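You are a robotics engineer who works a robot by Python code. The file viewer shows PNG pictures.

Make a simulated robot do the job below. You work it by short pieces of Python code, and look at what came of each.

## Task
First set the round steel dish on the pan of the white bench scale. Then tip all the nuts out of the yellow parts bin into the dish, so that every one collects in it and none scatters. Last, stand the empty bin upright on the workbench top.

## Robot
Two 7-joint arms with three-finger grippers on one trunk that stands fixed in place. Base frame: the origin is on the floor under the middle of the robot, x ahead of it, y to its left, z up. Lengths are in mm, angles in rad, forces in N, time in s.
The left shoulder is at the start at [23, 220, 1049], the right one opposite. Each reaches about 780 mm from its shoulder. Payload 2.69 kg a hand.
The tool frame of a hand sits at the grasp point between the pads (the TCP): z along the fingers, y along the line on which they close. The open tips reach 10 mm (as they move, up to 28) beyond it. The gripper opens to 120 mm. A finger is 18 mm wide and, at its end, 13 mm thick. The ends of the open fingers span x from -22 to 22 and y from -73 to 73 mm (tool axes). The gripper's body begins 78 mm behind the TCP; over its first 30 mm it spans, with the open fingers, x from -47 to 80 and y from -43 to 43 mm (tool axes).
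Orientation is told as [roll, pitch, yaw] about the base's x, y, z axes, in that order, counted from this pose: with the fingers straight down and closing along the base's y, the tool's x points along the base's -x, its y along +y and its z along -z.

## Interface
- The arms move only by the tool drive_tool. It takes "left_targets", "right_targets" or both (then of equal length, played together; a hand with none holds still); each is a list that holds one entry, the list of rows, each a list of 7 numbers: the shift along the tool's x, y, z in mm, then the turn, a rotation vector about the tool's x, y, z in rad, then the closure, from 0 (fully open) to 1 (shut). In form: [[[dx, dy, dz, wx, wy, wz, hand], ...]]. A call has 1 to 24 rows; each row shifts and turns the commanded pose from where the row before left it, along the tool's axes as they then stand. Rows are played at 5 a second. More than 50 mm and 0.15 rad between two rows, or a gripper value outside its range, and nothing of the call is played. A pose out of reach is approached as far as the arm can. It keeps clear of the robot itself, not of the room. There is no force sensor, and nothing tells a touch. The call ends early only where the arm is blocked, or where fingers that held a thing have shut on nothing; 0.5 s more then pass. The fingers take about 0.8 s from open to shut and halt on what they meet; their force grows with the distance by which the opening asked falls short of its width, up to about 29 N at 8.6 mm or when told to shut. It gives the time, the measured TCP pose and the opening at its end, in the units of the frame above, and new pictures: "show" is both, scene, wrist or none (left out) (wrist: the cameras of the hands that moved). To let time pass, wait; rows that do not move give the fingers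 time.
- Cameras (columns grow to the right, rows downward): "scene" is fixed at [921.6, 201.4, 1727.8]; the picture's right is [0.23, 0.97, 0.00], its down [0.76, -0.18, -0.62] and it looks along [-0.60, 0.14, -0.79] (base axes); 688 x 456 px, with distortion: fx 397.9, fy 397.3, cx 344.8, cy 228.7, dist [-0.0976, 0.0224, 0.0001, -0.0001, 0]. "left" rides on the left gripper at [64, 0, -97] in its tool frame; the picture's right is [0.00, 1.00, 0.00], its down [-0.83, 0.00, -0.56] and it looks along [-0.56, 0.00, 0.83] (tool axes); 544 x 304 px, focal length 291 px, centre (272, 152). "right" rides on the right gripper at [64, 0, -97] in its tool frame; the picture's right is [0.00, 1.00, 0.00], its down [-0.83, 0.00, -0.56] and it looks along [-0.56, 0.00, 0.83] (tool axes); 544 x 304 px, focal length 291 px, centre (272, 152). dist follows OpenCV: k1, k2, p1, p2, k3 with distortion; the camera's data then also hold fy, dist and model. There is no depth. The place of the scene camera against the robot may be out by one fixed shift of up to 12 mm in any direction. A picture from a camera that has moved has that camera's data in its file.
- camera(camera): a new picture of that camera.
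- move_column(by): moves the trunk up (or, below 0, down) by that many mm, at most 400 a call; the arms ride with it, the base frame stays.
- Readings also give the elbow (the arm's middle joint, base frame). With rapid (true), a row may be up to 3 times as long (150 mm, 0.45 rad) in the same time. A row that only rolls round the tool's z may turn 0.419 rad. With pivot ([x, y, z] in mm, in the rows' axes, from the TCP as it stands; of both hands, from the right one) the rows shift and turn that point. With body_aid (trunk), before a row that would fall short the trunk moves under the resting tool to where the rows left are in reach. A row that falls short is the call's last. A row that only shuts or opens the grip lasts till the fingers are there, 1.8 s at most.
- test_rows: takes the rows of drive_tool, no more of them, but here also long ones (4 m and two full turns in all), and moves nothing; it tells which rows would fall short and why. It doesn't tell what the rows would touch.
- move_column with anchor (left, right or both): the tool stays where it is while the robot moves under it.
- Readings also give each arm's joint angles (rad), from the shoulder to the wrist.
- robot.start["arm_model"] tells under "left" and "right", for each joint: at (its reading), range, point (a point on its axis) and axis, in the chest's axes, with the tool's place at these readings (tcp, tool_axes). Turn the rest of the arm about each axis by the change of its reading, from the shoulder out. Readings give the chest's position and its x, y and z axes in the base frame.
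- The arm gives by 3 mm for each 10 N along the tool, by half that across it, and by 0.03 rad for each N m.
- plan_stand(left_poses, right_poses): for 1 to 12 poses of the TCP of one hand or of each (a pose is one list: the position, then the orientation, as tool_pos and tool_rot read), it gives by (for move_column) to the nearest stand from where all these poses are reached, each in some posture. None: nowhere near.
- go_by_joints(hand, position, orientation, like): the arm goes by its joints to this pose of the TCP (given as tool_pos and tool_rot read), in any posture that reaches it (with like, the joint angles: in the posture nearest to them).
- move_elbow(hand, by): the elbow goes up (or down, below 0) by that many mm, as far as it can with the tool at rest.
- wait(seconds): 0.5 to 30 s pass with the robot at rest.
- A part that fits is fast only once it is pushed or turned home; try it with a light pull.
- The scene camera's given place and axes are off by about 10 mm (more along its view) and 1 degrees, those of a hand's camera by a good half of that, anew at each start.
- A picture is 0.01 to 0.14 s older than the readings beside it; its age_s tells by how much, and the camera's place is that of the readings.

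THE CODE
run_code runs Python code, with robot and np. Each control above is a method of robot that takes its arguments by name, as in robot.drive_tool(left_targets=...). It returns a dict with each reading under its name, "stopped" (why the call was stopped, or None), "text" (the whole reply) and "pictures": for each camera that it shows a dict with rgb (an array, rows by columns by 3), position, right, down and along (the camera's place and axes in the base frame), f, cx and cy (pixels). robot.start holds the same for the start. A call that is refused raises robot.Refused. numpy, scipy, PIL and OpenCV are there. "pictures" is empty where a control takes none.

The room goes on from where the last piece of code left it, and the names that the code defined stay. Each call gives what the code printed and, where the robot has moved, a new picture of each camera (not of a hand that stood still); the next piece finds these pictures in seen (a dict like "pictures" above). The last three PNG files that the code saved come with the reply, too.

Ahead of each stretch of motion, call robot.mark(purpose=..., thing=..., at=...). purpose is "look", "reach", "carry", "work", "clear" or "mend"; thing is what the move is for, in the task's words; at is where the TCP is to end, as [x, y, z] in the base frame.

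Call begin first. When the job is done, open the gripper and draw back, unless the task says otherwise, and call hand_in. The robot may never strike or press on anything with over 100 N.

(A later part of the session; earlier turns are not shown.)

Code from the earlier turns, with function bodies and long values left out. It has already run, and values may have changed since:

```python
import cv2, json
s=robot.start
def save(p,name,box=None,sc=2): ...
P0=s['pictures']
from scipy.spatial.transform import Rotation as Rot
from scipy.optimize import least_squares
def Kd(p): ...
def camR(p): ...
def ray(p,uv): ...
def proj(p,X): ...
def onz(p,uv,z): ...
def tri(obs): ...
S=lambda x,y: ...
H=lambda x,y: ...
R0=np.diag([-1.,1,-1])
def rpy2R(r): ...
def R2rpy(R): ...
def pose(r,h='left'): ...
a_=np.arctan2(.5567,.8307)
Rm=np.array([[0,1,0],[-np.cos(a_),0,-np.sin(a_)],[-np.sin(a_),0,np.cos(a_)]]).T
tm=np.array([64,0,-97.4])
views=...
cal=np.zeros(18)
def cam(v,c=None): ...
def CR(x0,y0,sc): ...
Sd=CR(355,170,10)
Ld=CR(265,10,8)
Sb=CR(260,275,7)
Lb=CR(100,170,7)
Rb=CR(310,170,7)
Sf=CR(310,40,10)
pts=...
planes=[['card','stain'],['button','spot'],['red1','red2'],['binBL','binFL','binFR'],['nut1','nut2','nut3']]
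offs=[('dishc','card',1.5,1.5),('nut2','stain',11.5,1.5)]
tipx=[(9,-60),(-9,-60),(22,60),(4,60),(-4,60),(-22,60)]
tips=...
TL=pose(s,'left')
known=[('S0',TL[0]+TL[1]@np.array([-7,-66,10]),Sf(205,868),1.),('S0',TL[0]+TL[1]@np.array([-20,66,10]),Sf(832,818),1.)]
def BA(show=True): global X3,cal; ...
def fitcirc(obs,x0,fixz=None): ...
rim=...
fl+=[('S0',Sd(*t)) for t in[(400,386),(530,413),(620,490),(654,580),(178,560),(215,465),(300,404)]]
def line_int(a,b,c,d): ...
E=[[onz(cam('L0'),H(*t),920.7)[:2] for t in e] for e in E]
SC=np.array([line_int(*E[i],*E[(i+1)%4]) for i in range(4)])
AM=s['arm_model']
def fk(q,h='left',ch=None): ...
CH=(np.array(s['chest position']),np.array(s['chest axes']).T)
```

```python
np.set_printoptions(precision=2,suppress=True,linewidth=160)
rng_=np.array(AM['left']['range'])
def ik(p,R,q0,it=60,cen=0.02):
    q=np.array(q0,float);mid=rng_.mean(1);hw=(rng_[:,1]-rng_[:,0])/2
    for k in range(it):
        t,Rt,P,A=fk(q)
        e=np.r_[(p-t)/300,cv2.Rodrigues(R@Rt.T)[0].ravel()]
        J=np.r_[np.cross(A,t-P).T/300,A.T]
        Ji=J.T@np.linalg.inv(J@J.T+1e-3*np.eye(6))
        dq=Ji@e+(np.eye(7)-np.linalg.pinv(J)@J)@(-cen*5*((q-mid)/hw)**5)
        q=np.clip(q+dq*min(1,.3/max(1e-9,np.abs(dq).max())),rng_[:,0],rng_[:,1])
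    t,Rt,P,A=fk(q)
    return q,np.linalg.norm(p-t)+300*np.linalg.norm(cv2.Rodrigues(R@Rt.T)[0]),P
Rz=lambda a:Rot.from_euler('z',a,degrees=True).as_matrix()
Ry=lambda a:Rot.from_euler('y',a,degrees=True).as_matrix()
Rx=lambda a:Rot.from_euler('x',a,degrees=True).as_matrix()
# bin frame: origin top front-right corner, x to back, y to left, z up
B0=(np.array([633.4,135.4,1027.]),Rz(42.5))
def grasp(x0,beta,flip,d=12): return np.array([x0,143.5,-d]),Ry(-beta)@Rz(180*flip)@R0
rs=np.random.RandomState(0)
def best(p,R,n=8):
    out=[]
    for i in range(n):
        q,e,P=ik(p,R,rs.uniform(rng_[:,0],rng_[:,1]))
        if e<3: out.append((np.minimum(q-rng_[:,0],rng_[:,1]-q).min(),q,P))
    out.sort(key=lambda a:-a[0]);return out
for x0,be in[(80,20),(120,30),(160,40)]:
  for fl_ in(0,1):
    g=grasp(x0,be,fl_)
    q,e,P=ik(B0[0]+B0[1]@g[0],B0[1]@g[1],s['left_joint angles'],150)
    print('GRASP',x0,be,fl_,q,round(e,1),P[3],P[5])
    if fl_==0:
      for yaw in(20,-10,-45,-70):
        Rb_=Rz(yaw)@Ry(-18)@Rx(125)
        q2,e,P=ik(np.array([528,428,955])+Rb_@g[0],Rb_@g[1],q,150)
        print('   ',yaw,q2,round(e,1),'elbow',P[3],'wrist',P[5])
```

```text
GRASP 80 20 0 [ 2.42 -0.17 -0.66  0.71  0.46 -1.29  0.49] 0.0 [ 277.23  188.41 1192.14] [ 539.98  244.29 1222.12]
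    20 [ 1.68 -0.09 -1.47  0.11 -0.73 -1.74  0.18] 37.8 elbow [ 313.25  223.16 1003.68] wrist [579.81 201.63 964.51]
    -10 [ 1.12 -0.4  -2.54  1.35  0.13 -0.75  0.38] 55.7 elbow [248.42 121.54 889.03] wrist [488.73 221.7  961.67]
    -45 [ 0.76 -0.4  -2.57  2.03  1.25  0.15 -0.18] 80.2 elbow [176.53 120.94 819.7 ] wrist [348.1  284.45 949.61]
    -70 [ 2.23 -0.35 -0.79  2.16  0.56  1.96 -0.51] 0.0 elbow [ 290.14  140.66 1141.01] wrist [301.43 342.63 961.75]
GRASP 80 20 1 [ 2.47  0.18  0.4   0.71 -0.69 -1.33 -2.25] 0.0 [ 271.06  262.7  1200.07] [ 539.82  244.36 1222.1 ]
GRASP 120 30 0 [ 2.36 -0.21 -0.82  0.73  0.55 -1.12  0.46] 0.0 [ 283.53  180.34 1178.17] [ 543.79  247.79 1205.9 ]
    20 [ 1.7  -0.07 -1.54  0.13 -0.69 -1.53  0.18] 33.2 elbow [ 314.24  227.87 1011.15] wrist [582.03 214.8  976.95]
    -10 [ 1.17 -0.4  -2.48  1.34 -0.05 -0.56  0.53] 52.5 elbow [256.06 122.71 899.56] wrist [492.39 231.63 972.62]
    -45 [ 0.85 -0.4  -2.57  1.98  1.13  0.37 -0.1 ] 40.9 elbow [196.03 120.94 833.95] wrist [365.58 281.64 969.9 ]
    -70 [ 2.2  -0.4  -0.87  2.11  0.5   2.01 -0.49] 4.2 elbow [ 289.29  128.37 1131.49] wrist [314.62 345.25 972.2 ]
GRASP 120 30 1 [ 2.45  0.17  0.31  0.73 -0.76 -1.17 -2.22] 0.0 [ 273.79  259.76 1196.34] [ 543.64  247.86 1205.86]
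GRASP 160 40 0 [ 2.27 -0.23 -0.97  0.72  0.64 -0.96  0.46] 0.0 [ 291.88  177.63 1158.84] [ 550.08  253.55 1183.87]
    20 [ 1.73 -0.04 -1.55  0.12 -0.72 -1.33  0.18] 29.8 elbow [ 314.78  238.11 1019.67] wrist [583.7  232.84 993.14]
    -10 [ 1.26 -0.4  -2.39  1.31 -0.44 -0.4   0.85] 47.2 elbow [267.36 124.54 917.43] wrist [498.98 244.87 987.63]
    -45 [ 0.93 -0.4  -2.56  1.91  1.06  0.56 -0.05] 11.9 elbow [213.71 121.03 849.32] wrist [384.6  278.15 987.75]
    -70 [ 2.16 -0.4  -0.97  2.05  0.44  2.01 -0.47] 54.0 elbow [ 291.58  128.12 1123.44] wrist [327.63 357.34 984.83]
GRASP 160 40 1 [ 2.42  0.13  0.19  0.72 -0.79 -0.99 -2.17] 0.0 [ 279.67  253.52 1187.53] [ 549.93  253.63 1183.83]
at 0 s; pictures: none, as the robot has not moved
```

```python
for x0,be in[(150,40)]:
  for fl_ in(0,1):
    g=grasp(x0,be,fl_)
    for yaw in(0,-20,-45):
        Rb_=Rz(yaw)@Ry(-16)@Rx(125)
        p=np.array([528,428,955])+Rb_@g[0];R=Rb_@g[1]
        print(fl_,yaw,p,R[:,2],R[:,0],robot.plan_stand(left_poses=[list(p)+list(R2rpy(R))])['text'][:120])
        for m,q,P in best(p,R,14)[:4]: print('      ',round(m,2),q,P[3],P[5])
```

```text
0 0 [ 637.89  355.52 1115.96] [0.5  0.63 0.6 ] [-0.84  0.53  0.14] by: -100.0
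       0.58 [ 1.52  0.48  1.94  1.09  2.15 -1.43 -0.15] [284.32 332.89 975.98] [528.48 217.24 983.75]
       0.56 [ 1.53  0.49  1.91  1.09  2.18 -1.44 -0.14] [284.84 334.19 979.98] [528.48 217.24 983.75]
       0.56 [ 1.54  0.49  1.9   1.09  2.19 -1.45 -0.14] [284.93 334.4  980.67] [528.48 217.24 983.75]
       0.29 [ 2.13  0.29  0.57  1.09  0.12  1.71 -2.71] [ 301.41  290.43 1110.96] [528.42 217.29 983.79]
0 -20 [ 606.48  322.31 1115.96] [0.68 0.42 0.6 ] [-0.61  0.78  0.14] by: 0.0
       0.63 [ 1.47  0.74  1.88  1.57  2.23 -1.34 -0.08] [244.94 397.95 975.41] [456.37 229.78 983.75]
       0.52 [ 1.64  0.77  1.62  1.57  2.35 -1.44  0.01] [ 249.81  402.35 1008.4 ] [456.37 229.79 983.75]
       0.48 [ 1.7   0.77  1.54  1.57  2.38 -1.47  0.05] [ 251.34  402.42 1018.58] [456.37 229.79 983.75]
       0.44 [ 1.75  0.77  1.46  1.57  2.42 -1.5   0.08] [ 252.82  401.92 1028.4 ] [456.37 229.8  983.75]
0 -45 [ 554.45  299.05 1115.96] [0.79 0.09 0.6 ] [-0.22  0.96  0.14] by: 0.0
       0.58 [ 1.55  1.07  1.69  1.93  2.21 -1.15  0.27] [ 182.91  462.79 1007.41] [379.32 278.63 983.74]
       0.58 [ 1.47  1.07  1.79  1.93  2.2  -1.12  0.24] [181.14 461.94 997.02] [379.32 278.63 983.74]
       0.35 [ 2.13  0.99  0.95  1.93 -0.79  1.4  -2.65] [ 199.24  451.81 1087.05] [379.28 278.7  983.77]
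       0.19 [-0.96  2.17 -2.25  1.93 -0.77  1.42 -2.63] [ 200.99  449.17 1094.23] [379.28 278.7  983.77]
1 0 [ 637.89  355.52 1115.96] [0.5  0.63 0.6 ] [ 0.84 -0.53 -0.14] by: -100.0
       0.15 [ 2.16 -0.26 -0.46  1.09 -2.04 -1.36 -2.23] [ 301.52  158.74 1118.64] [528.39 217.2  983.87]
       0.11 [ 2.14 -0.29 -0.53  1.09 -1.97 -1.32 -2.21] [ 300.79  150.33 1113.4 ] [528.39 217.2  983.87]
       0.01 [ 2.07 -0.39 -0.77  1.09 -1.78 -1.2  -2.17] [ 298.24  128.89 1094.71] [528.39 217.19 983.87]
1 -20 [ 606.48  322.31 1115.96] [0.68 0.42 0.6 ] [ 0.61 -0.78 -0.14] by: 0.0
       0.61 [ 1.55  0.76  1.75  1.57 -0.85  1.39 -0.03] [247.25 401.05 991.78] [456.22 229.82 983.9 ]
       0.33 [ 2.43  0.03 -0.    1.57  0.41  1.68  1.09] [ 280.66  227.93 1189.43] [456.21 229.78 983.93]
       0.31 [2.43 0.07 0.04 1.57 0.36 1.69 1.05] [ 280.36  238.89 1188.98] [456.21 229.78 983.93]
       0.12 [ 2.37 -0.28 -0.35  1.57 -2.41 -1.5  -1.77] [ 279.8   149.41 1172.15] [456.26 229.79 983.86]
1 -45 [ 554.45  299.05 1115.96] [0.79 0.09 0.6 ] [ 0.22 -0.96 -0.14] by: 0.0
       0.58 [ 1.6   1.07  1.64  1.93 -0.92  1.17  0.28] [ 183.73  463.13 1012.93] [379.18 278.72 983.91]
       0.22 [ 1.82  1.07  1.36  1.93  2.27 -1.26 -2.79] [ 189.15  462.04 1041.32] [379.21 278.65 983.88]
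       0.21 [ 1.79  1.07  1.4   1.93  2.26 -1.25 -2.8 ] [ 188.36  462.42 1037.33] [379.21 278.65 983.88]
       0.2 [ 1.77  1.07  1.41  1.93  2.26 -1.24 -2.8 ] [ 188.03  462.56 1035.66] [379.21 278.65 983.88]
at 0 s; pictures: scene
```

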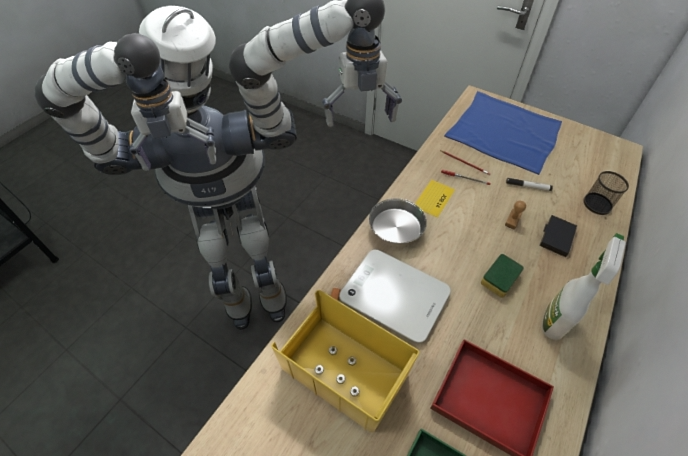

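```python
def rows_of(T0,poses,hand):
    rows=[];p,R=T0
    for i,(p1,R1) in enumerate(poses):
        h=hand[i] if hasattr(hand,'__len__') else hand
        rows.append([float(v) for v in np.r_[R.T@(p1-p),Rot.from_matrix(R.T@R1).as_rotvec(),h]]);p,R=p1,R1
    return rows
def mul(A,B): return A[0]+A[1]@B[0],A[1]@B[1]
def inv(A): return -A[1].T@A[0],A[1].T
V=lambda *a:np.array(a,float)
def dishT(c,th,yawflip,z):
    # th: bearing of the grasp on the rim
    R=Rz(th-90)@Rx(-11)@Rz(180*yawflip)@R0
    return V(c[0]+70*np.cos(np.radians(th)),c[1]+70*np.sin(np.radians(th)),z),R
for fl_ in (0,1):
  g=grasp(150,40,fl_)
  for yaw in (0,-20,-45):
    seq=[dishT((332,483),90,0,945),dishT((528,428),110,0,965),(V(500,400,1100),Rz(-70*fl_)@R0),mul(B0,g),mul((B0[0]+V(-20,0,80),B0[1]),g)]
    for k,(pos,y_,pi_,ro) in enumerate([((570,230,1110),.5*(42+yaw),-10,15),((528,330,1110),yaw,-16,40),((528,400,1040),yaw,-16,70),((528,420,980),yaw,-16,95),((528,428,955),yaw,-16,115),((528,428,955),yaw,-16,130),((528,428,965),yaw,-16,140)]):
        seq.append(mul((V(*pos),Rz(y_)@Ry(pi_)@Rx(ro)),g))
    try:
        r=robot.test_rows(left_targets=[rows_of(TL,seq,0)]);print(fl_,yaw,r['text'])
    except Exception as e: print(fl_,yaw,e)
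```

```text
0 0 left hand would fall short: row 2, 3, 4 (row 2: the arm is stretched; short by 25.0 mm and 0.035 rad; another posture of the arm reaches the last pose; with body_aid the robot looks for a place from which the rows are in reach)
0 -20 left hand would fall short: row 2, 3, 4, 6 (row 2: the arm is stretched; short by 25.0 mm and 0.035 rad; another posture of the arm reaches the last pose; with body_aid the robot looks for a place from which the rows are in reach)
0 -45 left hand would fall short: row 2, 3, 4, 6, 7 (row 2: the arm is stretched; short by 25.0 mm and 0.035 rad; another posture of the arm reaches the last pose; with body_aid the robot looks for a place from which the rows are in reach)
1 0 left hand would fall short: row 2, 3, 4, 7 (row 2: the arm is stretched; short by 25.0 mm and 0.035 rad; another posture of the arm reaches the last pose; with body_aid the robot looks for a place from which the rows are in reach)
1 -20 left hand would fall short: row 2, 3, 4, 6, 7, 8 (row 2: the arm is stretched; short by 25.0 mm and 0.035 rad; another posture of the arm reaches the last pose; with body_aid the robot looks for a place from which the rows are in reach)
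1 -45 left hand would fall short: row 2, 3, 4, 6, 7, 8, 9, 10, 11, 12 (row 2: the arm is stretched; short by 25.0 mm and 0.035 rad; another posture of the arm reaches the last pose; with body_aid the robot looks for a place from which the rows are in reach)
at 0 s; pictures: scene
```

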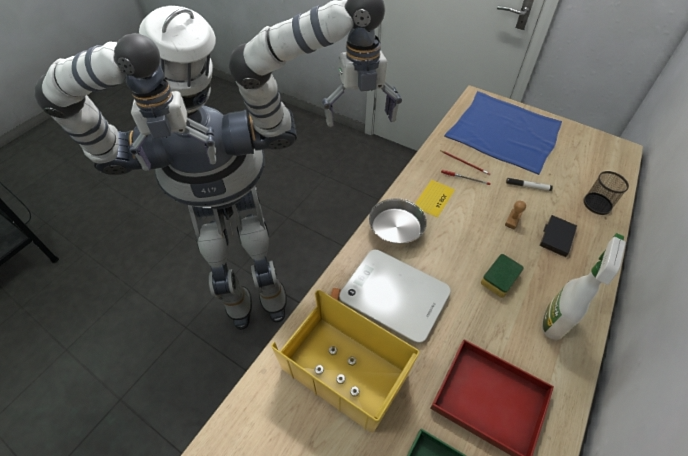

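```python
SH=V(24.1,220.5,1048.8)
def wr(T): return T[0]-220.3*T[1][:,2]
for fl_ in (0,1):
  g=grasp(135,40,fl_)
  for yaw in (0,-15,-30,-45):
    seq=[dishT((332,483),110,0,945),dishT((528,428),160,0,965),(V(520,340,1090),Rz(40)@Ry(-30)@Rz(90*fl_)@R0),mul(B0,g),mul((B0[0]+V(-35,-10,80),B0[1]),g)]
    for k,(pos,y_,pi_,ro) in enumerate([((550,200,1110),.5*(42+yaw),-5,15),((510,330,1110),yaw,-16,40),((520,400,1040),yaw,-16,70),((528,420,980),yaw,-16,95),((528,428,955),yaw,-16,115),((528,428,955),yaw,-16,130),((528,428,965),yaw,-16,140)]):
        seq.append(mul((V(*pos),Rz(y_)@Ry(pi_)@Rx(ro)),g))
    print([int(np.linalg.norm(wr(T)-SH)) for T in seq])
    try:
        r=robot.test_rows(left_targets=[rows_of(TL,seq,0)]);print(fl_,yaw,r['text'])
    except Exception as e: print(fl_,yaw,e)
print(r.keys())
```

```text
[469, 486, 474, 525, 519, 534, 510, 476, 466, 481, 502, 517]
0 0 left hand would fall short: row 3 (row 3: the arm would meet the robot's body; short by 71.0 mm and 0.279 rad; another posture of the arm reaches the last pose; with body_aid the robot looks for a place from which the rows are in reach)
[469, 486, 474, 525, 519, 545, 518, 458, 425, 430, 448, 464]
0 -15 left hand would fall short: row 3 (row 3: the arm would meet the robot's body; short by 71.0 mm and 0.279 rad; another posture of the arm reaches the last pose; with body_aid the robot looks for a place from which the rows are in reach)
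[469, 486, 474, 525, 519, 556, 529, 448, 394, 385, 400, 415]
0 -30 left hand would fall short: row 3 (row 3: the arm would meet the robot's body; short by 71.0 mm and 0.279 rad; another posture of the arm reaches the last pose; with body_aid the robot looks for a place from which the rows are in reach)
[469, 486, 474, 525, 519, 568, 543, 447, 375, 354, 363, 377]
0 -45 left hand would fall short: row 3, 6, 9, 10, 11, 12 (row 3: the arm would meet the robot's body; short by 71.0 mm and 0.279 rad; another posture of the arm reaches the last pose; with body_aid the robot looks for a place from which the rows are in reach)
[469, 486, 474, 525, 519, 534, 510, 476, 466, 481, 502, 517]
1 0 left hand would fall short: row 3, 4, 5, 6, 8, 9, 10, 11, 12 (row 3: the arm would meet the robot's body; short by 76.0 mm and 0.471 rad; another posture of the arm reaches the last pose; with body_aid the robot looks for a place from which the rows are in reach)
[469, 486, 474, 525, 519, 545, 518, 458, 425, 430, 448, 464]
1 -15 left hand would fall short: row 3, 4, 5, 6 (row 3: the arm would meet the robot's body; short by 76.0 mm and 0.471 rad; another posture of the arm reaches the last pose; with body_aid the robot looks for a place from which the rows are in reach)
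[469, 486, 474, 525, 519, 556, 529, 448, 394, 385, 400, 415]
1 -30 left hand would fall short: row 3, 4, 5, 6 (row 3: the arm would meet the robot's body; short by 76.0 mm and 0.471 rad; another posture of the arm reaches the last pose; with body_aid the robot looks for a place from which the rows are in reach)
[469, 486, 474, 525, 519, 568, 543, 447, 375, 354, 363, 377]
1 -45 left hand would fall short: row 3, 4, 5, 6, 9, 10, 11, 12 (row 3: the arm would meet the robot's body; short by 76.0 mm and 0.471 rad; another posture of the arm reaches the last pose; with body_aid the robot looks for a place from which the rows are in reach)
dict_keys(['stopped', 'text', 'left hand would fall short', 'pictures'])
at 0 s; pictures: scene
```

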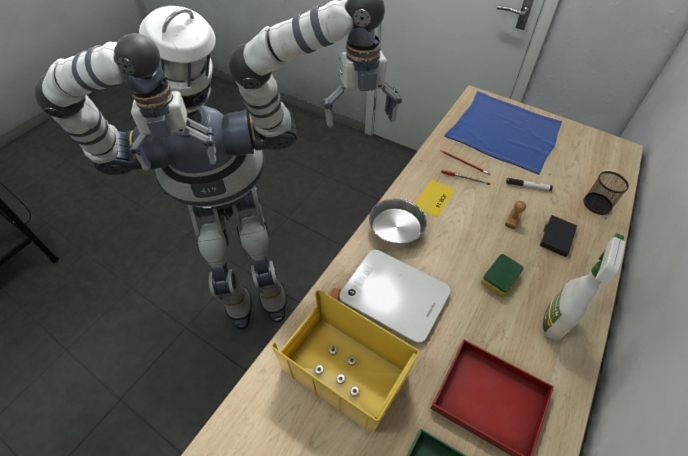

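```python
def ikel(T,q0,el):
    def res(q):
        t,Rt,P,A=fk(q)
        return np.r_[T[0]-t,300*cv2.Rodrigues(T[1]@Rt.T)[0].ravel(),.01*(P[3]-el)]
    o=least_squares(res,np.clip(q0,rng_[:,0]+.01,rng_[:,1]-.01),bounds=(rng_[:,0],rng_[:,1]))
    return o.x,round(float(np.linalg.norm(o.fun[:6])),1),fk(o.x)[2][3]
Tg=dishT((332.2,483.4),180,1,945)
Tpre=(Tg[0]-115*Tg[1][:,2],Tg[1])
g=grasp(150,45,1)
for el in [V(150,450,1200),V(150,500,1080)]:
    q=V(2.4,.7,.9,1.2,-1,-1.5,-1.5);print(el)
    seq=[Tpre,Tg,dishT((526,426),165,1,962),(V(560,300,1110),Rz(45)@Ry(-30)@Rz(180)@R0),mul(B0,g),mul((B0[0]+V(-35,-10,80),B0[1]),g)]
    yaw=-35
    for (pos,y_,pi_,ro) in [((520,170,1100),20,-35,0),((480,270,1080),-10,-35,40),((500,380,1030),-30,-30,70),((528,420,980),yaw,-25,95),((528,428,955),yaw,-22,115),((528,428,955),yaw,-20,130),((528,428,975),yaw,-20,140)]:
        seq.append(mul((V(*pos),Rz(y_)@Ry(pi_)@Rx(ro)),g))
    for T in seq:
        q,e,E_=ikel(T,q,el);print(q,e,E_,wr(T))
```

```text
[ 150.  450. 1200.]
[ 1.55  1.81  2.57  1.89 -1.28 -2.01 -1.37] 18.4 [ -20.75  507.24 1086.08] [ 198.22  483.4  1274.14]
[ 0.47  2.57  2.44  2.02 -0.61 -0.84 -1.92] 0.0 [  -4.6   394.47 1282.34] [ 220.16  483.4  1161.25]
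[-0.15  2.57  2.57  1.43  0.2  -0.96 -2.73] 104.5 [ 139.71  392.01 1255.83] [ 417.78  455.   1178.25]
[ 0.49  2.57  2.57  2.13 -0.39 -0.2  -2.92] 290.5 [  -7.21  392.01 1283.82] [ 482.11  222.11 1300.79]
[ 0.1   2.57  2.57  2.01 -0.98  0.28 -2.44] 286.2 [  84.29  392.01 1278.15] [ 532.19  237.3  1170.78]
[ 0.34  2.57  2.57  2.1  -0.68  0.14 -2.78] 283.6 [  29.23  392.01 1285.85] [ 497.19  227.3  1250.78]
[ 0.35  2.57  2.57  2.11 -0.83  0.63 -3.  ] 196.5 [  26.56  392.01 1285.89] [ 388.98  275.02 1214.46]
[ 0.36  2.57  2.57  1.84 -1.32  0.57 -3.  ] 181.7 [  23.98  392.01 1285.9 ] [ 364.07  308.22 1242.47]
[ 0.05  2.57  2.57  1.43 -1.51  0.8  -3.  ] 173.9 [  95.13  392.01 1275.03] [ 372.97  354.01 1186.48]
[-1.08  2.57  2.57  0.03 -0.9   0.72 -3.  ] 199.5 [ 259.05  392.01 1080.93] [ 389.24  327.05 1095.76]
[-1.02  2.57  2.57  0.03 -1.11  0.76 -3.  ] 274.7 [ 256.86  392.01 1094.13] [ 392.83  289.54 1017.08]
[-0.96  2.57  2.57  0.03 -1.25  0.82 -3.  ] 338.8 [ 253.82  392.01 1107.63] [402.57 268.77 969.48]
[-0.9   2.57  2.57  0.03 -1.34  0.85 -3.  ] 377.9 [ 249.37  392.01 1122.87] [412.51 261.85 956.21]
[ 150.  500. 1080.]
[ 1.55  1.81  2.57  1.89 -1.28 -2.01 -1.37] 18.4 [ -20.74  507.24 1086.08] [ 198.22  483.4  1274.14]
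[ 2.77  1.83  1.24  2.02 -1.56 -2.01 -1.35] 0.0 [   2.46  508.71 1003.13] [ 220.16  483.4  1161.25]
[ 2.09  1.15  1.65  1.33 -1.53 -1.71 -1.64] 0.0 [ 163.36  474.71 1089.07] [ 417.78  455.   1178.25]
[ 2.27  0.46  1.7   0.96 -1.95 -1.89 -2.01] 0.0 [ 269.3   325.05 1169.62] [ 482.11  222.11 1300.79]
[ 2.06  0.49  1.57  0.96 -2.19 -1.48 -1.97] 0.0 [ 286.45  333.67 1112.19] [ 532.19  237.3  1170.78]
[ 2.19  0.51  1.66  1.04 -2.18 -1.67 -2.02] 0.0 [ 273.8   338.03 1146.21] [ 497.19  227.3  1250.78]
[ 2.14  0.96  1.73  1.74 -2.57 -1.29 -2.02] 0.0 [ 203.95  442.83 1111.  ] [ 388.98  275.02 1214.46]
[ 2.24  1.05  1.71  1.76 -2.57 -1.16 -2.63] 0.0 [ 176.53  459.86 1120.29] [ 364.07  308.22 1242.47]
[ 2.25  1.19  1.52  1.77 -2.84 -0.82 -2.8 ] 0.0 [ 148.71  479.71 1102.82] [ 372.97  354.01 1186.48]
[ 2.44  1.15  1.26  1.84 -2.86 -0.88 -3.  ] 78.7 [ 145.62  476.04 1123.46] [ 389.24  327.05 1095.76]
[ 2.57 -0.15 -0.37  1.88 -2.86 -1.59 -1.32] 0.0 [ 254.82  187.19 1225.75] [ 392.83  289.54 1017.08]
[ 2.46 -0.1  -0.25  1.82 -2.86 -1.86 -1.64] 0.0 [ 275.22  199.7  1197.67] [402.57 268.77 969.48]
[ 2.4  -0.1  -0.24  1.76 -2.86 -1.97 -1.78] 0.0 [ 282.53  197.03 1184.15] [412.51 261.85 956.21]
at 0 s; pictures: none, as the robot has not moved
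```

```python
def edge_d(p): return (p[0]-567)*.71+(p[1]-133)*.704
def pourseq(g,yaw):
    c=V(528,432,0);out=[]
    for (pos,y_,pi_,ro) in [((600,130,1075),40,-5,0),((520,180,1090),15,-30,10),((480,290,1080),yaw+5,-35,40),((505,390,1030),yaw,-30,70),((525,425,980),yaw,-25,95),((528,432,952),yaw,-22,115),((528,432,952),yaw,-20,130),((528,432,970),yaw,-20,140)]:
        out.append(mul((V(*pos),Rz(y_)@Ry(pi_)@Rx(ro)),g))
    return out
g=grasp(85,25,1)
q=V(2.6,.3,0,1.2,-.3,-1.5,-1.5)
pre=[dishT((332.2,483.4),150,1,945),dishT((525,425),165,1,962),(V(470,400,1070),Rz(65)@Ry(-20)@Rz(180)@R0)]
for T in pre+[mul(B0,g)]+pourseq(g,-20):
    q,e,P=ik(*T,q,100);print(q,round(e,1),P[3],wr(T),round(edge_d(wr(T))),round(np.linalg.norm(wr(T)-SH)))
for th in (180,210,240):
  for yaw in (-5,-15,-25):
    seq=[dishT((332.2,483.4),th,1,945),dishT((525,425),180,1,962),(V(470,400,1070),Rz(65)@Ry(-20)@Rz(180)@R0),mul((B0[0]+V(-15,-15,50),B0[1]),g),mul(B0,g)]+pourseq(g,yaw)
    print(th,yaw,robot.test_rows(left_targets=[rows_of(TL,seq,0)])['text'][:150])
```

```text
[ 2.97  0.39 -0.92  1.8   0.11 -0.91 -3.  ] 159.4 [ 149.04  351.55 1278.72] [ 235.17  539.42 1161.25] 51 399
[ 2.86  0.41 -0.31  1.34 -0.04 -1.01 -2.31] 0.0 [ 182.98  345.79 1260.24] [ 416.78  454.   1178.25] 119 475
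[ 2.95  0.19 -0.13  1.26 -0.42 -1.21 -2.11] 0.0 [ 173.32  279.92 1293.45] [ 438.16  331.71 1277.01] 48 486
[ 2.49  0.26  0.57  0.86 -0.97 -1.28 -2.11] 0.0 [ 264.14  281.09 1204.88] [ 530.48  235.73 1214.66] 46 533
[ 2.56  0.43  0.92  1.07 -1.34 -1.44 -1.98] 0.0 [ 239.9   320.43 1219.38] [ 489.05  224.23 1261.24] 9 511
[ 2.57  0.85  1.29  1.65 -1.98 -1.46 -2.15] 0.0 [ 185.93  421.59 1186.72] [ 383.79  256.07 1267.58] -43 422
[ 2.59  1.08  1.36  1.78 -2.2  -1.34 -2.67] 0.0 [ 144.    464.82 1156.38] [ 340.07  316.42 1268.67] -32 397
[ 2.74  1.04  0.93  1.87 -2.62 -1.38 -2.59] 0.0 [ 140.05  459.69 1171.21] [ 361.37  306.85 1198.31] -24 379
[ 2.8  -0.11 -0.22  1.86 -2.31 -1.17 -1.55] 0.0 [ 210.05  194.9  1273.34] [ 399.61  258.39 1091.31] -31 380
[ 2.5  -0.24 -0.23  1.75 -2.16 -1.55 -1.61] 0.0 [ 264.41  158.75 1204.02] [424.16 224.26 996.02] -37 404
[ 2.28 -0.33 -0.34  1.59 -2.05 -1.74 -1.71] 0.0 [ 286.71  134.84 1145.52] [443.57 211.59 939.18] -32 434
[ 2.15 -0.39 -0.46  1.47 -1.98 -1.81 -1.79] 0.0 [ 292.46  122.62 1112.48] [458.55 211.93 918.82] -21 454
180 -5 left hand would fall short: row 1, 7, 8, 9, 10 (row 1: joint 1, 7 at its end (1 is at the shoulder); short by 8.0 mm and 0.052 rad; another posture of
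180 -15 left hand would fall short: row 1, 7, 8, 9 (row 1: joint 1, 7 at its end (1 is at the shoulder); short by 8.0 mm and 0.052 rad; another posture of the
180 -25 left hand would fall short: row 1, 7, 8, 9, 10, 11 (row 1: joint 1, 7 at its end (1 is at the shoulder); short by 8.0 mm and 0.052 rad; another postur
210 -5 left hand would fall short: row 7, 8, 9, 10 (row 7: joint 1, 7 at its end (1 is at the shoulder); short by 30.0 mm and 0.209 rad; another posture of t
210 -15 left hand would fall short: row 7, 8, 9 (row 7: joint 1, 7 at its end (1 is at the shoulder); short by 30.0 mm and 0.209 rad; another posture of the a
210 -25 left hand would fall short: row 7, 8, 9, 10, 11 (row 7: joint 1, 7 at its end (1 is at the shoulder); short by 30.0 mm and 0.209 rad; another posture 
240 -5 left hand would fall short: row 7, 8, 9, 10 (row 7: joint 1, 7 at its end (1 is at the shoulder); short by 30.0 mm and 0.209 rad; another posture of t
240 -15 left hand would fall short: row 7, 8, 9 (row 7: joint 1, 7 at its end (1 is at the shoulder); short by 30.0 mm and 0.209 rad; another posture of the a
240 -25 left hand would fall short: row 7, 8, 9, 10, 11 (row 7: joint 1, 7 at its end (1 is at the shoulder); short by 30.0 mm and 0.209 rad; another posture
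at 0 s; pictures: scene
```

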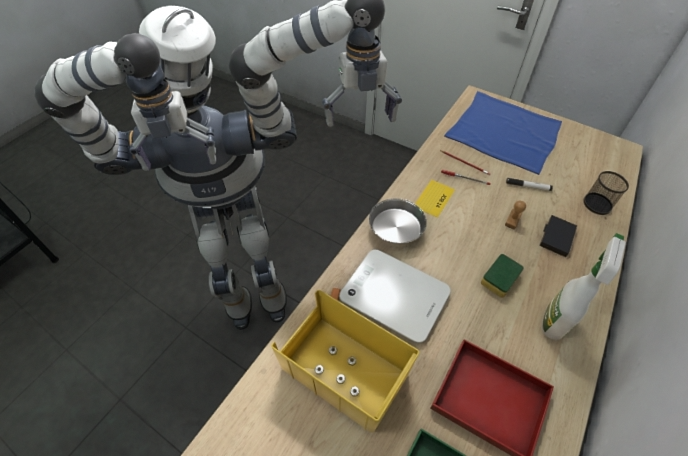

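```python
g=grasp(87,30,1)
def pourseq(g,ys):
    out=[]
    for (pos,pi_,ro),y_ in zip([((610,130,1075),-5,0),((560,150,1070),-32,10),((520,250,1060),-35,40),((510,350,1025),-30,70),((516,400,980),-25,95),((516,407,952),-22,115),((516,407,952),-20,130),((516,407,970),-20,140)],ys):
        out.append(mul((V(*pos),Rz(y_)@Ry(pi_)@Rx(ro)),g))
    return out
for ys in [(42,40,30,10,-5,-10,-10,-10),(42,40,30,10,-10,-20,-20,-20),(42,35,20,0,-15,-20,-20,-20),(42,40,25,5,-15,-30,-30,-30),(42,45,40,20,-5,-20,-25,-25)]:
    ps=pourseq(g,ys)
    seq=[dishT((332.2,483.4),205,1,945),dishT((525,425),175,1,962),(V(470,400,1070),Rz(65)@Ry(-20)@Rz(180)@R0),mul((B0[0]+V(-15,-15,50),B0[1]),g),mul(B0,g)]+ps
    print(ys,[(round(np.linalg.norm(wr(T)-SH)),round(edge_d(wr(T))),round(wr(T)[2])) for T in ps]);print('   ',robot.test_rows(left_targets=[rows_of(TL,seq,0)])['text'][:170])
```

```text
(42, 40, 30, 10, -5, -10, -10, -10) [(504, -3, 1251), (415, -110, 1228), (415, -98, 1234), (413, -52, 1183), (402, -42, 1086), (416, -49, 994), (447, -42, 939), (466, -31, 920)]
    left hand would fall short: row 7, 8, 9, 10 (row 7: the arm would meet the robot's body; short by 34.0 mm and 0.209 rad; another posture of the arm reaches the last pose;
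(42, 40, 30, 10, -10, -20, -20, -20) [(504, -3, 1251), (415, -110, 1228), (415, -98, 1234), (413, -52, 1183), (387, -47, 1086), (380, -63, 994), (410, -59, 939), (429, -49, 920)]
    left hand would fall short: row 7, 8, 9, 10 (row 7: the arm would meet the robot's body; short by 34.0 mm and 0.209 rad; another posture of the arm reaches the last pose;
(42, 35, 20, 0, -15, -20, -20, -20) [(504, -3, 1251), (414, -99, 1228), (403, -90, 1234), (392, -55, 1183), (372, -51, 1086), (380, -63, 994), (410, -59, 939), (429, -49, 920)]
    left hand would fall short: row 7, 8, 9, 10, 11, 12, 13 (row 7: the arm would meet the robot's body; short by 28.0 mm and 0.192 rad; another posture of the arm reaches th
(42, 40, 25, 5, -15, -30, -30, -30) [(504, -3, 1251), (415, -110, 1228), (408, -94, 1234), (402, -54, 1183), (372, -51, 1086), (349, -69, 994), (376, -70, 939), (395, -62, 920)]
    left hand would fall short: row 7, 8, 9, 10, 11, 12, 13 (row 7: the arm would meet the robot's body; short by 34.0 mm and 0.209 rad; another posture of the arm reaches th
(42, 45, 40, 20, -5, -20, -25, -25) [(504, -3, 1251), (418, -120, 1228), (432, -101, 1234), (437, -45, 1183), (402, -42, 1086), (380, -63, 994), (393, -65, 939), (412, -56, 920)]
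    left hand would fall short: row 7, 8, 9 (row 7: the arm would meet the robot's body; short by 41.0 mm and 0.227 rad; another posture of the arm reaches the last pose; wit
at 0 s; pictures: scene
```

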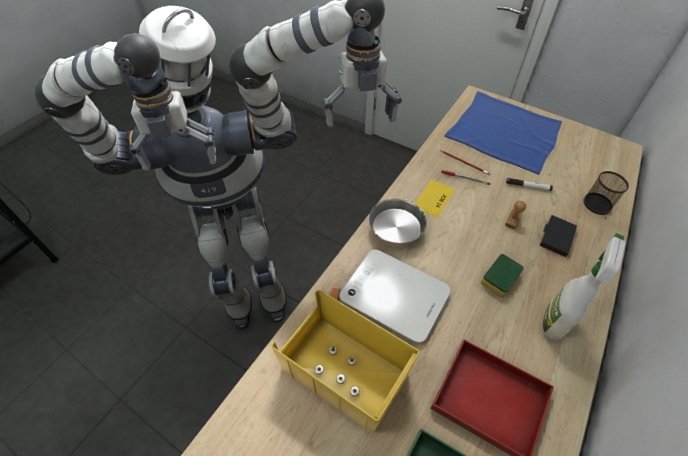

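```python
def bywrist(w,y_,pi_,ro,g):
    R=Rz(y_)@Ry(pi_)@Rx(ro)@g[1]; return V(*w)+220.3*R[:,2],R
BC=np.array([[x,y,z] for x in(0,230) for y in(0,145) for z in(0,-123)],float)
for ys in [(42,35,20,5,-5,-10,-10,-10),(42,35,20,0,-12,-18,-18,-18),(42,40,30,10,-10,-22,-22,-22)]:
    ps=pourseq(g,ys)
    ps[1]=bywrist((480,260,1240),ys[1],-32,10,g);ps[2]=bywrist((470,300,1240),ys[2],-35,40,g);ps[3]=bywrist((440,290,1190),ys[3],-30,70,g)
    seq=[dishT((332.2,483.4),205,1,945),dishT((525,425),175,1,962),(V(470,400,1070),Rz(65)@Ry(-20)@Rz(180)@R0),mul((B0[0]+V(-15,-15,50),B0[1]),g),mul(B0,g)]+ps
    print(ys,[mul(T,inv(g))[0].round() for T in ps[:5]]);print('   ',robot.test_rows(left_targets=[rows_of(TL,seq,0)])['text'][:170])
```

```text
(42, 35, 20, 5, -5, -10, -10, -10) [array([ 610.,  130., 1075.]), array([ 647.,  242., 1082.]), array([ 610.,  356., 1066.]), array([ 547.,  419., 1032.]), array([516., 400., 980.])]
    left hand would fall short: row 9 (row 9: the arm would meet the other arm; short by 33.0 mm and 0.367 rad; another posture of the arm reaches the last pose; with body_ai
(42, 35, 20, 0, -12, -18, -18, -18) [array([ 610.,  130., 1075.]), array([ 647.,  242., 1082.]), array([ 610.,  356., 1066.]), array([ 558.,  409., 1032.]), array([516., 400., 980.])]
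    every row is in reach
(42, 40, 30, 10, -10, -22, -22, -22) [array([ 610.,  130., 1075.]), array([ 648.,  257., 1082.]), array([ 598.,  380., 1066.]), array([ 536.,  428., 1032.]), array([516., 400., 980.])]
    left hand would fall short: row 9 (row 9: the arm would meet the other arm; short by 23.0 mm and 0.401 rad; another posture of the arm reaches the last pose; with body_ai
at 0 s; pictures: scene
```

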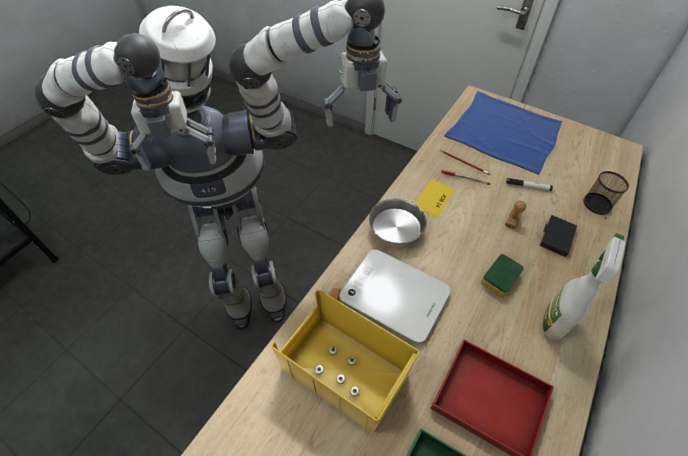

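```python
from scipy.spatial.transform import RotationSpline
from scipy.interpolate import PchipInterpolator
def dishT(c,th,z,tilt=15,r=70.5):
    return V(c[0]+r*np.cos(np.radians(th)),c[1]+r*np.sin(np.radians(th)),z),Rz(th-90)@Rx(-tilt)@Rz(180)@R0
def ang(A,B): return Rot.from_matrix(A.T@B).magnitude()
def ease(n,a=.25,b=.25):
    t=(np.arange(n)+.5)/n; v=np.minimum(1,np.minimum(t/max(a,1e-6),(1-t)/max(b,1e-6))); return np.cumsum(v)/v.sum()
def path(Ts,v=35,w=.12,a=.25,b=.25):
    d=np.r_[0,np.cumsum([max(np.linalg.norm(B[0]-A[0])/v,ang(A[1],B[1])/w,1e-3) for A,B in zip(Ts,Ts[1:])])]
    n=max(2,int(np.ceil(d[-1]/(1-a/2-b/2)))); t=np.minimum(ease(n,a,b)*d[-1],d[-1])
    P=PchipInterpolator(d,[T[0] for T in Ts])(t); R=RotationSpline(d,Rot.from_matrix([T[1] for T in Ts]))(t).as_matrix()
    return list(zip(P,R))
cmd={'left':TL,'right':pose(s,'right')};last=s
def report(r,h='left'):
    T=pose(r,h)
    print('stopped',r['stopped'],'pos',T[0],'err',T[0]-cmd[h][0],round(ang(T[1],cmd[h][1]),3),'grip',r[h+'_grip_width'],'q',r[h+'_joint angles'],'elbow',r[h+'_elbow'],'chest',r['chest position'])
def go(ps,hand,show='both'):
    global last
    rows=rows_of(cmd['left'],ps,hand)
    for i in range(0,len(rows),24):
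        kw=dict(show=show) if i+24>=len(rows) and show else {}
        last=robot.drive_tool(left_targets=[rows[i:i+24]],**kw); cmd['left']=ps[min(i+24,len(ps))-1]
        if last['stopped']: print(last['text']); break
    report(last); return last
def addviews(n,r=None):
    r=r or last
    for k,p in r['pictures'].items(): views[k[0].upper()+str(n)]=(k,p,None if k=='scene' else pose(r,k))
Tg=dishT((332.2,483.4),205,945)
Tpre=(Tg[0]-75*Tg[1][:,2],Tg[1])
ps=path([TL,Tpre]);hs=np.linspace(0,.5,len(ps))
t=robot.test_rows(left_targets=[rows_of(TL,ps+[Tg],0)]);print(len(ps),t['text'])
if 'every row' in t['text']:
    robot.mark(purpose='reach',thing='round steel dish',at=list(Tg[0]))
    go(ps,hs);addviews(1);save(last['pictures']['left'],'a.png',None,3)
```

```text
13 left hand would fall short: row 5 (row 5: the arm would meet the robot's body; short by 9.0 mm and 0.052 rad; another posture of the arm reaches the last pose; with body_aid the robot looks for a place from which the rows are in reach)
at 0 s; pictures: scene
```

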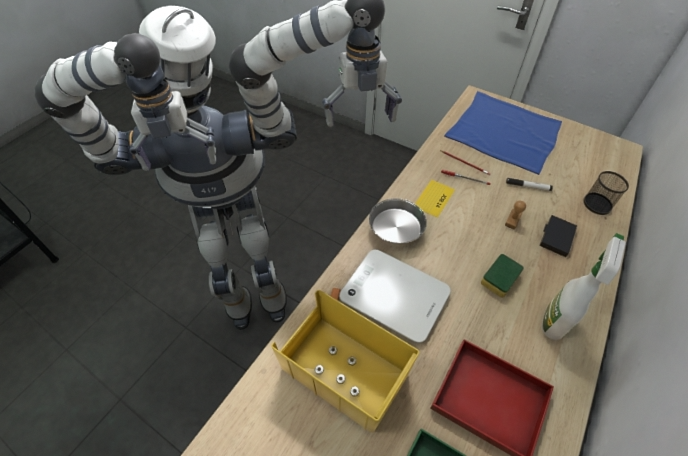

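```python
for th in (205,195):
  Tg=dishT((332.2,483.4),th,945)
  Tpre=(Tg[0]-75*Tg[1][:,2]+V(8,6,0),Tg[1])
  for off in [V(15,25,0),V(30,40,0),V(50,20,0)]:
    Rmid=TL[1]@Rot.from_rotvec(Rot.from_matrix(TL[1].T@Tg[1]).as_rotvec()*.4).as_matrix()
    ps=path([TL,((TL[0]+Tpre[0])/2+off,Rmid),Tpre])
    t=robot.test_rows(left_targets=[rows_of(TL,ps+path([Tpre,Tg]),0)]);print(th,off,len(ps),t['text'][:150])
```

```text
205 [15. 25.  0.] 13 every row is in reach
205 [30. 40.  0.] 13 every row is in reach
205 [50. 20.  0.] 13 every row is in reach
195 [15. 25.  0.] 15 every row is in reach
195 [30. 40.  0.] 15 every row is in reach
195 [50. 20.  0.] 15 every row is in reach
at 0 s; pictures: scene
```

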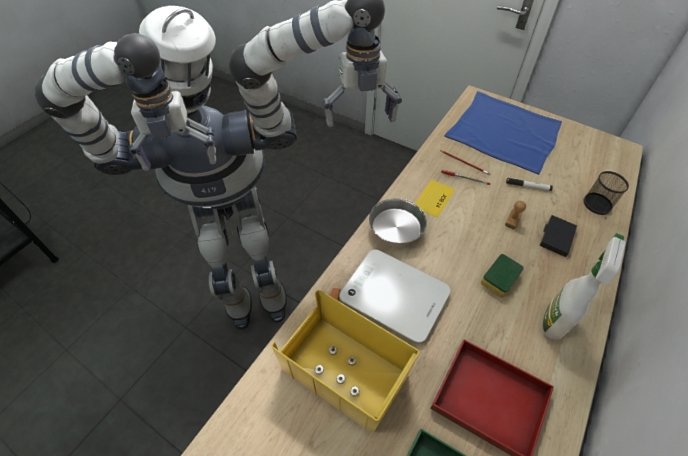

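```python
Tg=dishT((332.2,483.4),200,945)
Tpre=(Tg[0]-75*Tg[1][:,2]+V(8,6,0),Tg[1])
Rmid=TL[1]@Rot.from_rotvec(Rot.from_matrix(TL[1].T@Tg[1]).as_rotvec()*.4).as_matrix()
ps=path([TL,((TL[0]+Tpre[0])/2+V(22,28,0),Rmid),Tpre])
t=robot.test_rows(left_targets=[rows_of(TL,ps+path([Tpre,Tg]),0)]);print(t['text'])
if 'every row' in t['text']:
    robot.mark(purpose='reach',thing='round steel dish',at=[float(x) for x in Tg[0]])
    go(ps,np.linspace(0,.5,len(ps)));addviews(1);save(last['pictures']['left'],'a.png',None,3)
```

```text
every row is in reach
stopped None pos [ 253.8  456.6 1017.8] err [-1.91 -2.05  0.36] 0.003 grip 59.7 q [2.897, -0.237, -1.319, 2.068, 0.845, -1.133, -2.824] elbow [168.2, 180.4, 1300.6] chest [4.8, 0.5, 1054.0]
at 3 s; pictures: scene, left, a.png
```

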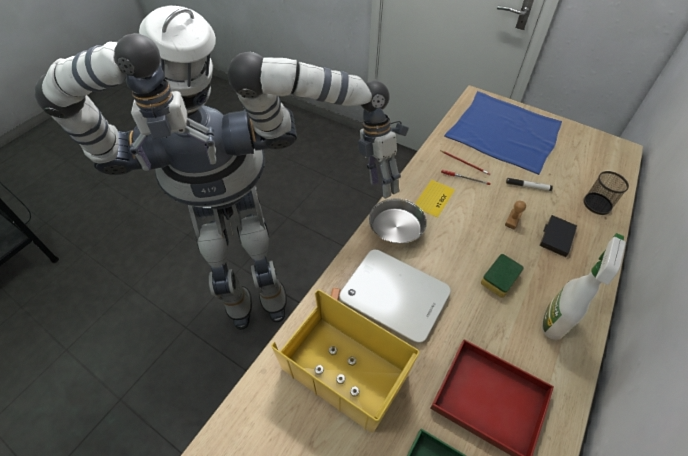

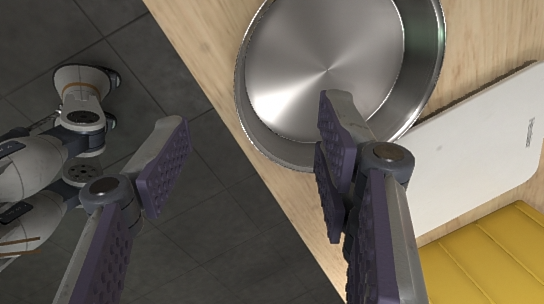

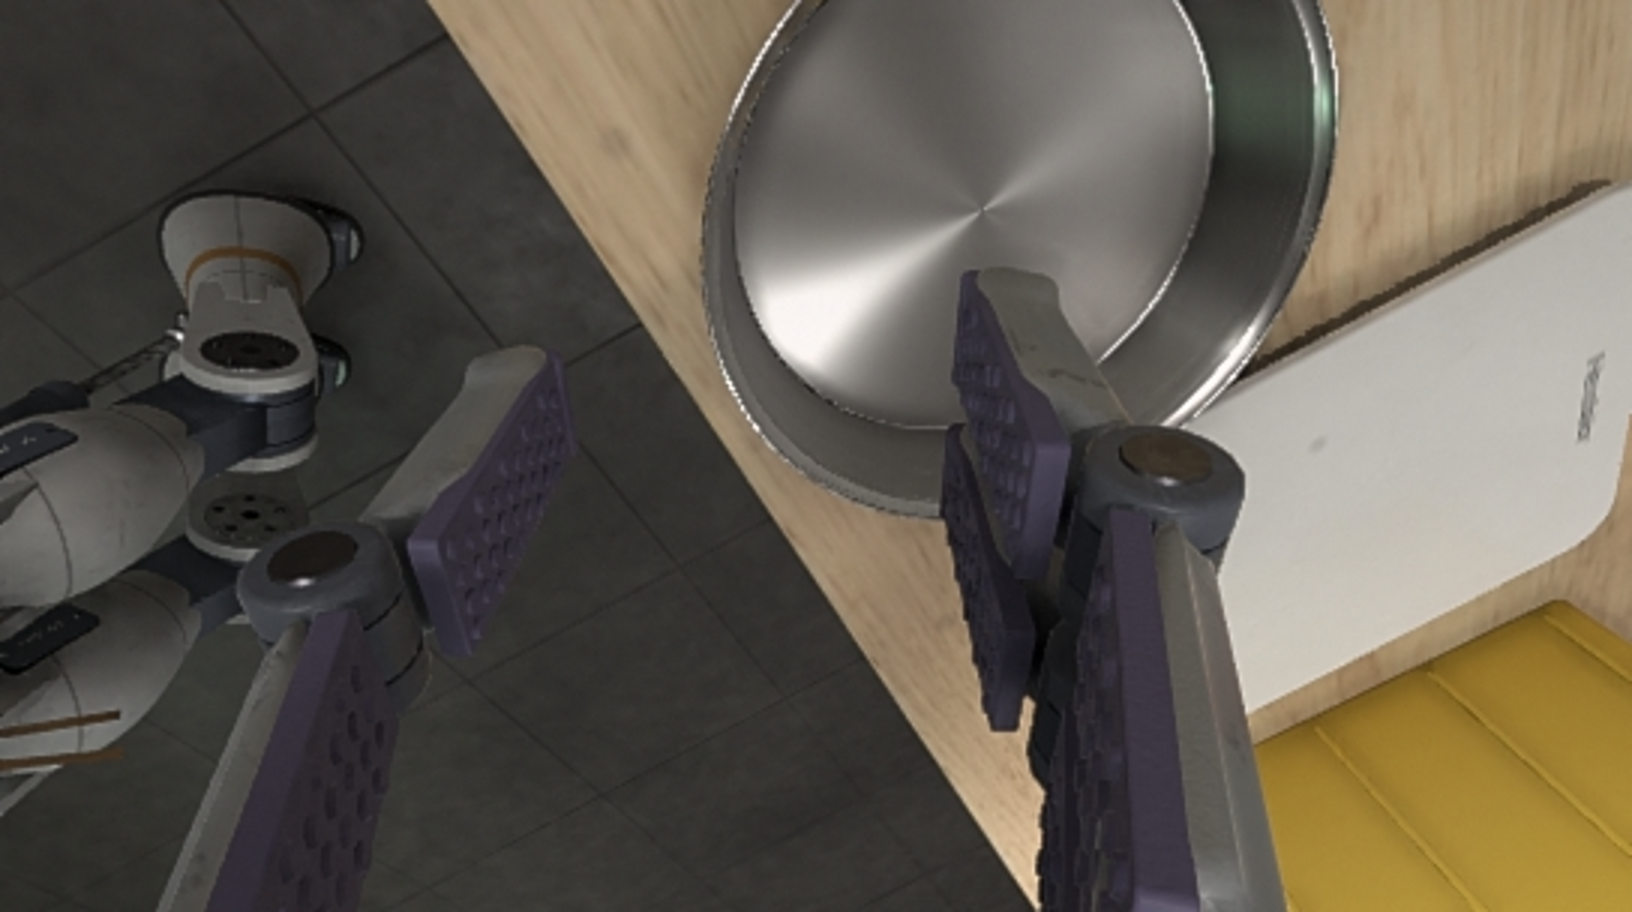

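```python
print(proj(cam('L1'),[X3['dishc'],X3['spot']])*3+1.5)
pts['dishc']['L1']=H(982,209);pts['spot']['L1']=H(1318,444)
pts['stain2']=dict(L0=H(985,27),L1=H(611,143));planes[0].append('stain2')
pts['rib1']=dict(L0=Lb(722,178),L1=H(1316,725));pts['rib2']=dict(L0=Lb(885,295),L1=H(1425,668))
BA()
rim1=[('L1',H(*t)) for t in[(790,10),(735,95),(705,195),(703,290),(722,375),(765,445),(830,493),(900,514),(1200,412),(1262,340),(1310,250),(1334,160),(1337,80),(1320,5)]]
fl1=[('L1',H(*t)) for t in[(820,8),(760,92),(735,190),(745,290),(790,370),(860,417),(930,428),(1110,352),(1170,275),(1205,180),(1210,100),(1180,10)]]
print(fitcirc(rim+rim1,[334,484,945,75]),fitcirc(fl+fl1,[334,484,910,65]))
print(fitcirc(rim[:17]+rim1,[334,484,945,75]),fitcirc(fl[:12]+fl1,[334,484,910,65]))
def tipfit(v,uvs,xs):
    T=views[v][2]
    for uv,x in zip(uvs,xs):
        o,d=ray(cam(v),uv);o=T[1].T@(o-T[0]);d=T[1].T@d;print(o+d*(x-o[0])/d[0])
tipfit('L1',[H(558,355),H(578,447),H(962,277),H(952,378),H(948,430),H(408,540),H(1030,446)],[9,-9,22,4,-4,9,22])
```

```text
[[1000.14  207.39]
 [1331.96  449.99]]
dishc L0 [-0.68 -1.19]
stain2 L0 [ 0.06 -2.37]
rib1 L0 [ 0.95 36.02]
rib1 L1 [-1.12  0.12]
rib2 L0 [33.02  1.61]
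L0 [ 0.24  0.76 -0.69 -0.74 -1.07 -0.06 -0.5   0.59 -0.08 -0.47 -0.27  0.62]
R0 [ 0.23  0.4  -0.72 -0.1  -0.07  0.36 -0.31  0.17  0.59 -0.85 -0.01 -0.32]
known [ 0.82 -0.97]
known [ 0.15 -0.48]
[14.11  1.87  5.12] [-0.2  -0.21 -0.57]
[ 5.45 11.3   3.81] [ 0.3  -0.79 -0.33]
[ 5.77 -0.66  1.72] [ 0.03  0.23 -0.5 ]
[ 9.68 60.63]
button [498.98 321.46 916.38] [2.16 1.67 2.3 ]
dishc [330.52 483.84 907.38] [1.28 0.81 2.61]
card [316.53 607.99 900.43] [1.46 1.3  2.41]
red1 [672.03 527.33 927.55] [2.79 2.07 2.81]
red2 [781.92 415.04 926.95] [3.34 2.61 2.8 ]
binBL [ 704.31  398.27 1022.98] [3.01 2.11 2.1 ]
binFL [ 534.92  241.42 1023.  ] [2.3  1.8  1.97]
binFR [ 634.36  135.25 1023.57] [2.91 2.22 1.93]
spot [477.94 445.82 915.58] [1.73 1.19 2.12]
stain [631.77  98.45 899.76] [3.06 2.91 2.29]
nut1 [653.38 284.92 910.31] [2.87 2.36 2.62]
nut2 [685.4  253.71 910.45] [3.06 2.46 2.56]
nut3 [716.44 276.15 910.37] [3.2  2.53 2.65]
stain2 [239.21 471.58 900.06] [0.66 0.79 2.34]
rib1 [749.38 227.02 826.63] [16.28  8.02  8.57]
rib2 [573.2  375.13 938.53] [15.84  6.69  8.02]
(array([330.01, 484.06, 939.24,  75.21]), np.float64(2.03945703587047)) (array([329.69, 483.97, 910.11,  63.49]), np.float64(1.6756318859389765))
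(array([330.04, 484.07, 939.25,  75.08]), np.float64(1.8144085782388828)) (array([330.03, 483.88, 909.34,  63.73]), np.float64(1.6661366214567792))
[  9.   -30.17  25.51]
[ -9.   -30.39  27.54]
[22.   30.04 24.83]
[ 4.   30.45 28.  ]
[-4.   30.18 25.42]
[  9.   -34.93 -19.24]
[ 22.    31.37 -19.68]
at 3 s; pictures: none, as the robot has not moved
```

```python
del pts['rib1'],pts['rib2']
BA(False)
dc=fitcirc(rim+rim1,[334,484,945,75])[0];print(dc,X3['card'],X3['spot'])
assert np.linalg.norm(dc[:3]-V(330,484,939))<3
Tg=dishT(dc,200,941.5,r=70.5)
ps=path([cmd['left'],Tg],v=20)
go(ps+[Tg],list(np.linspace(.5,.72,len(ps)))+[1]);addviews(2)
save(last['pictures']['left'],'a.png',None,3);save(last['pictures']['scene'],'b.png',(330,140,470,290),7)
```

```text
[328.81 484.67 940.    75.  ] [314.72 608.73 900.14] [476.28 447.   916.45]
stopped None pos [264.3 460.  943.7] err [ 1.74 -0.56  2.2 ] 0.018 grip 8.1 q [2.829, -0.143, -1.194, 2.203, 1.059, -0.904, -3.002] elbow [188.0, 205.7, 1290.4] chest [4.6, 0.1, 1054.0]
at 6 s; pictures: scene, left, a.png, b.png
```

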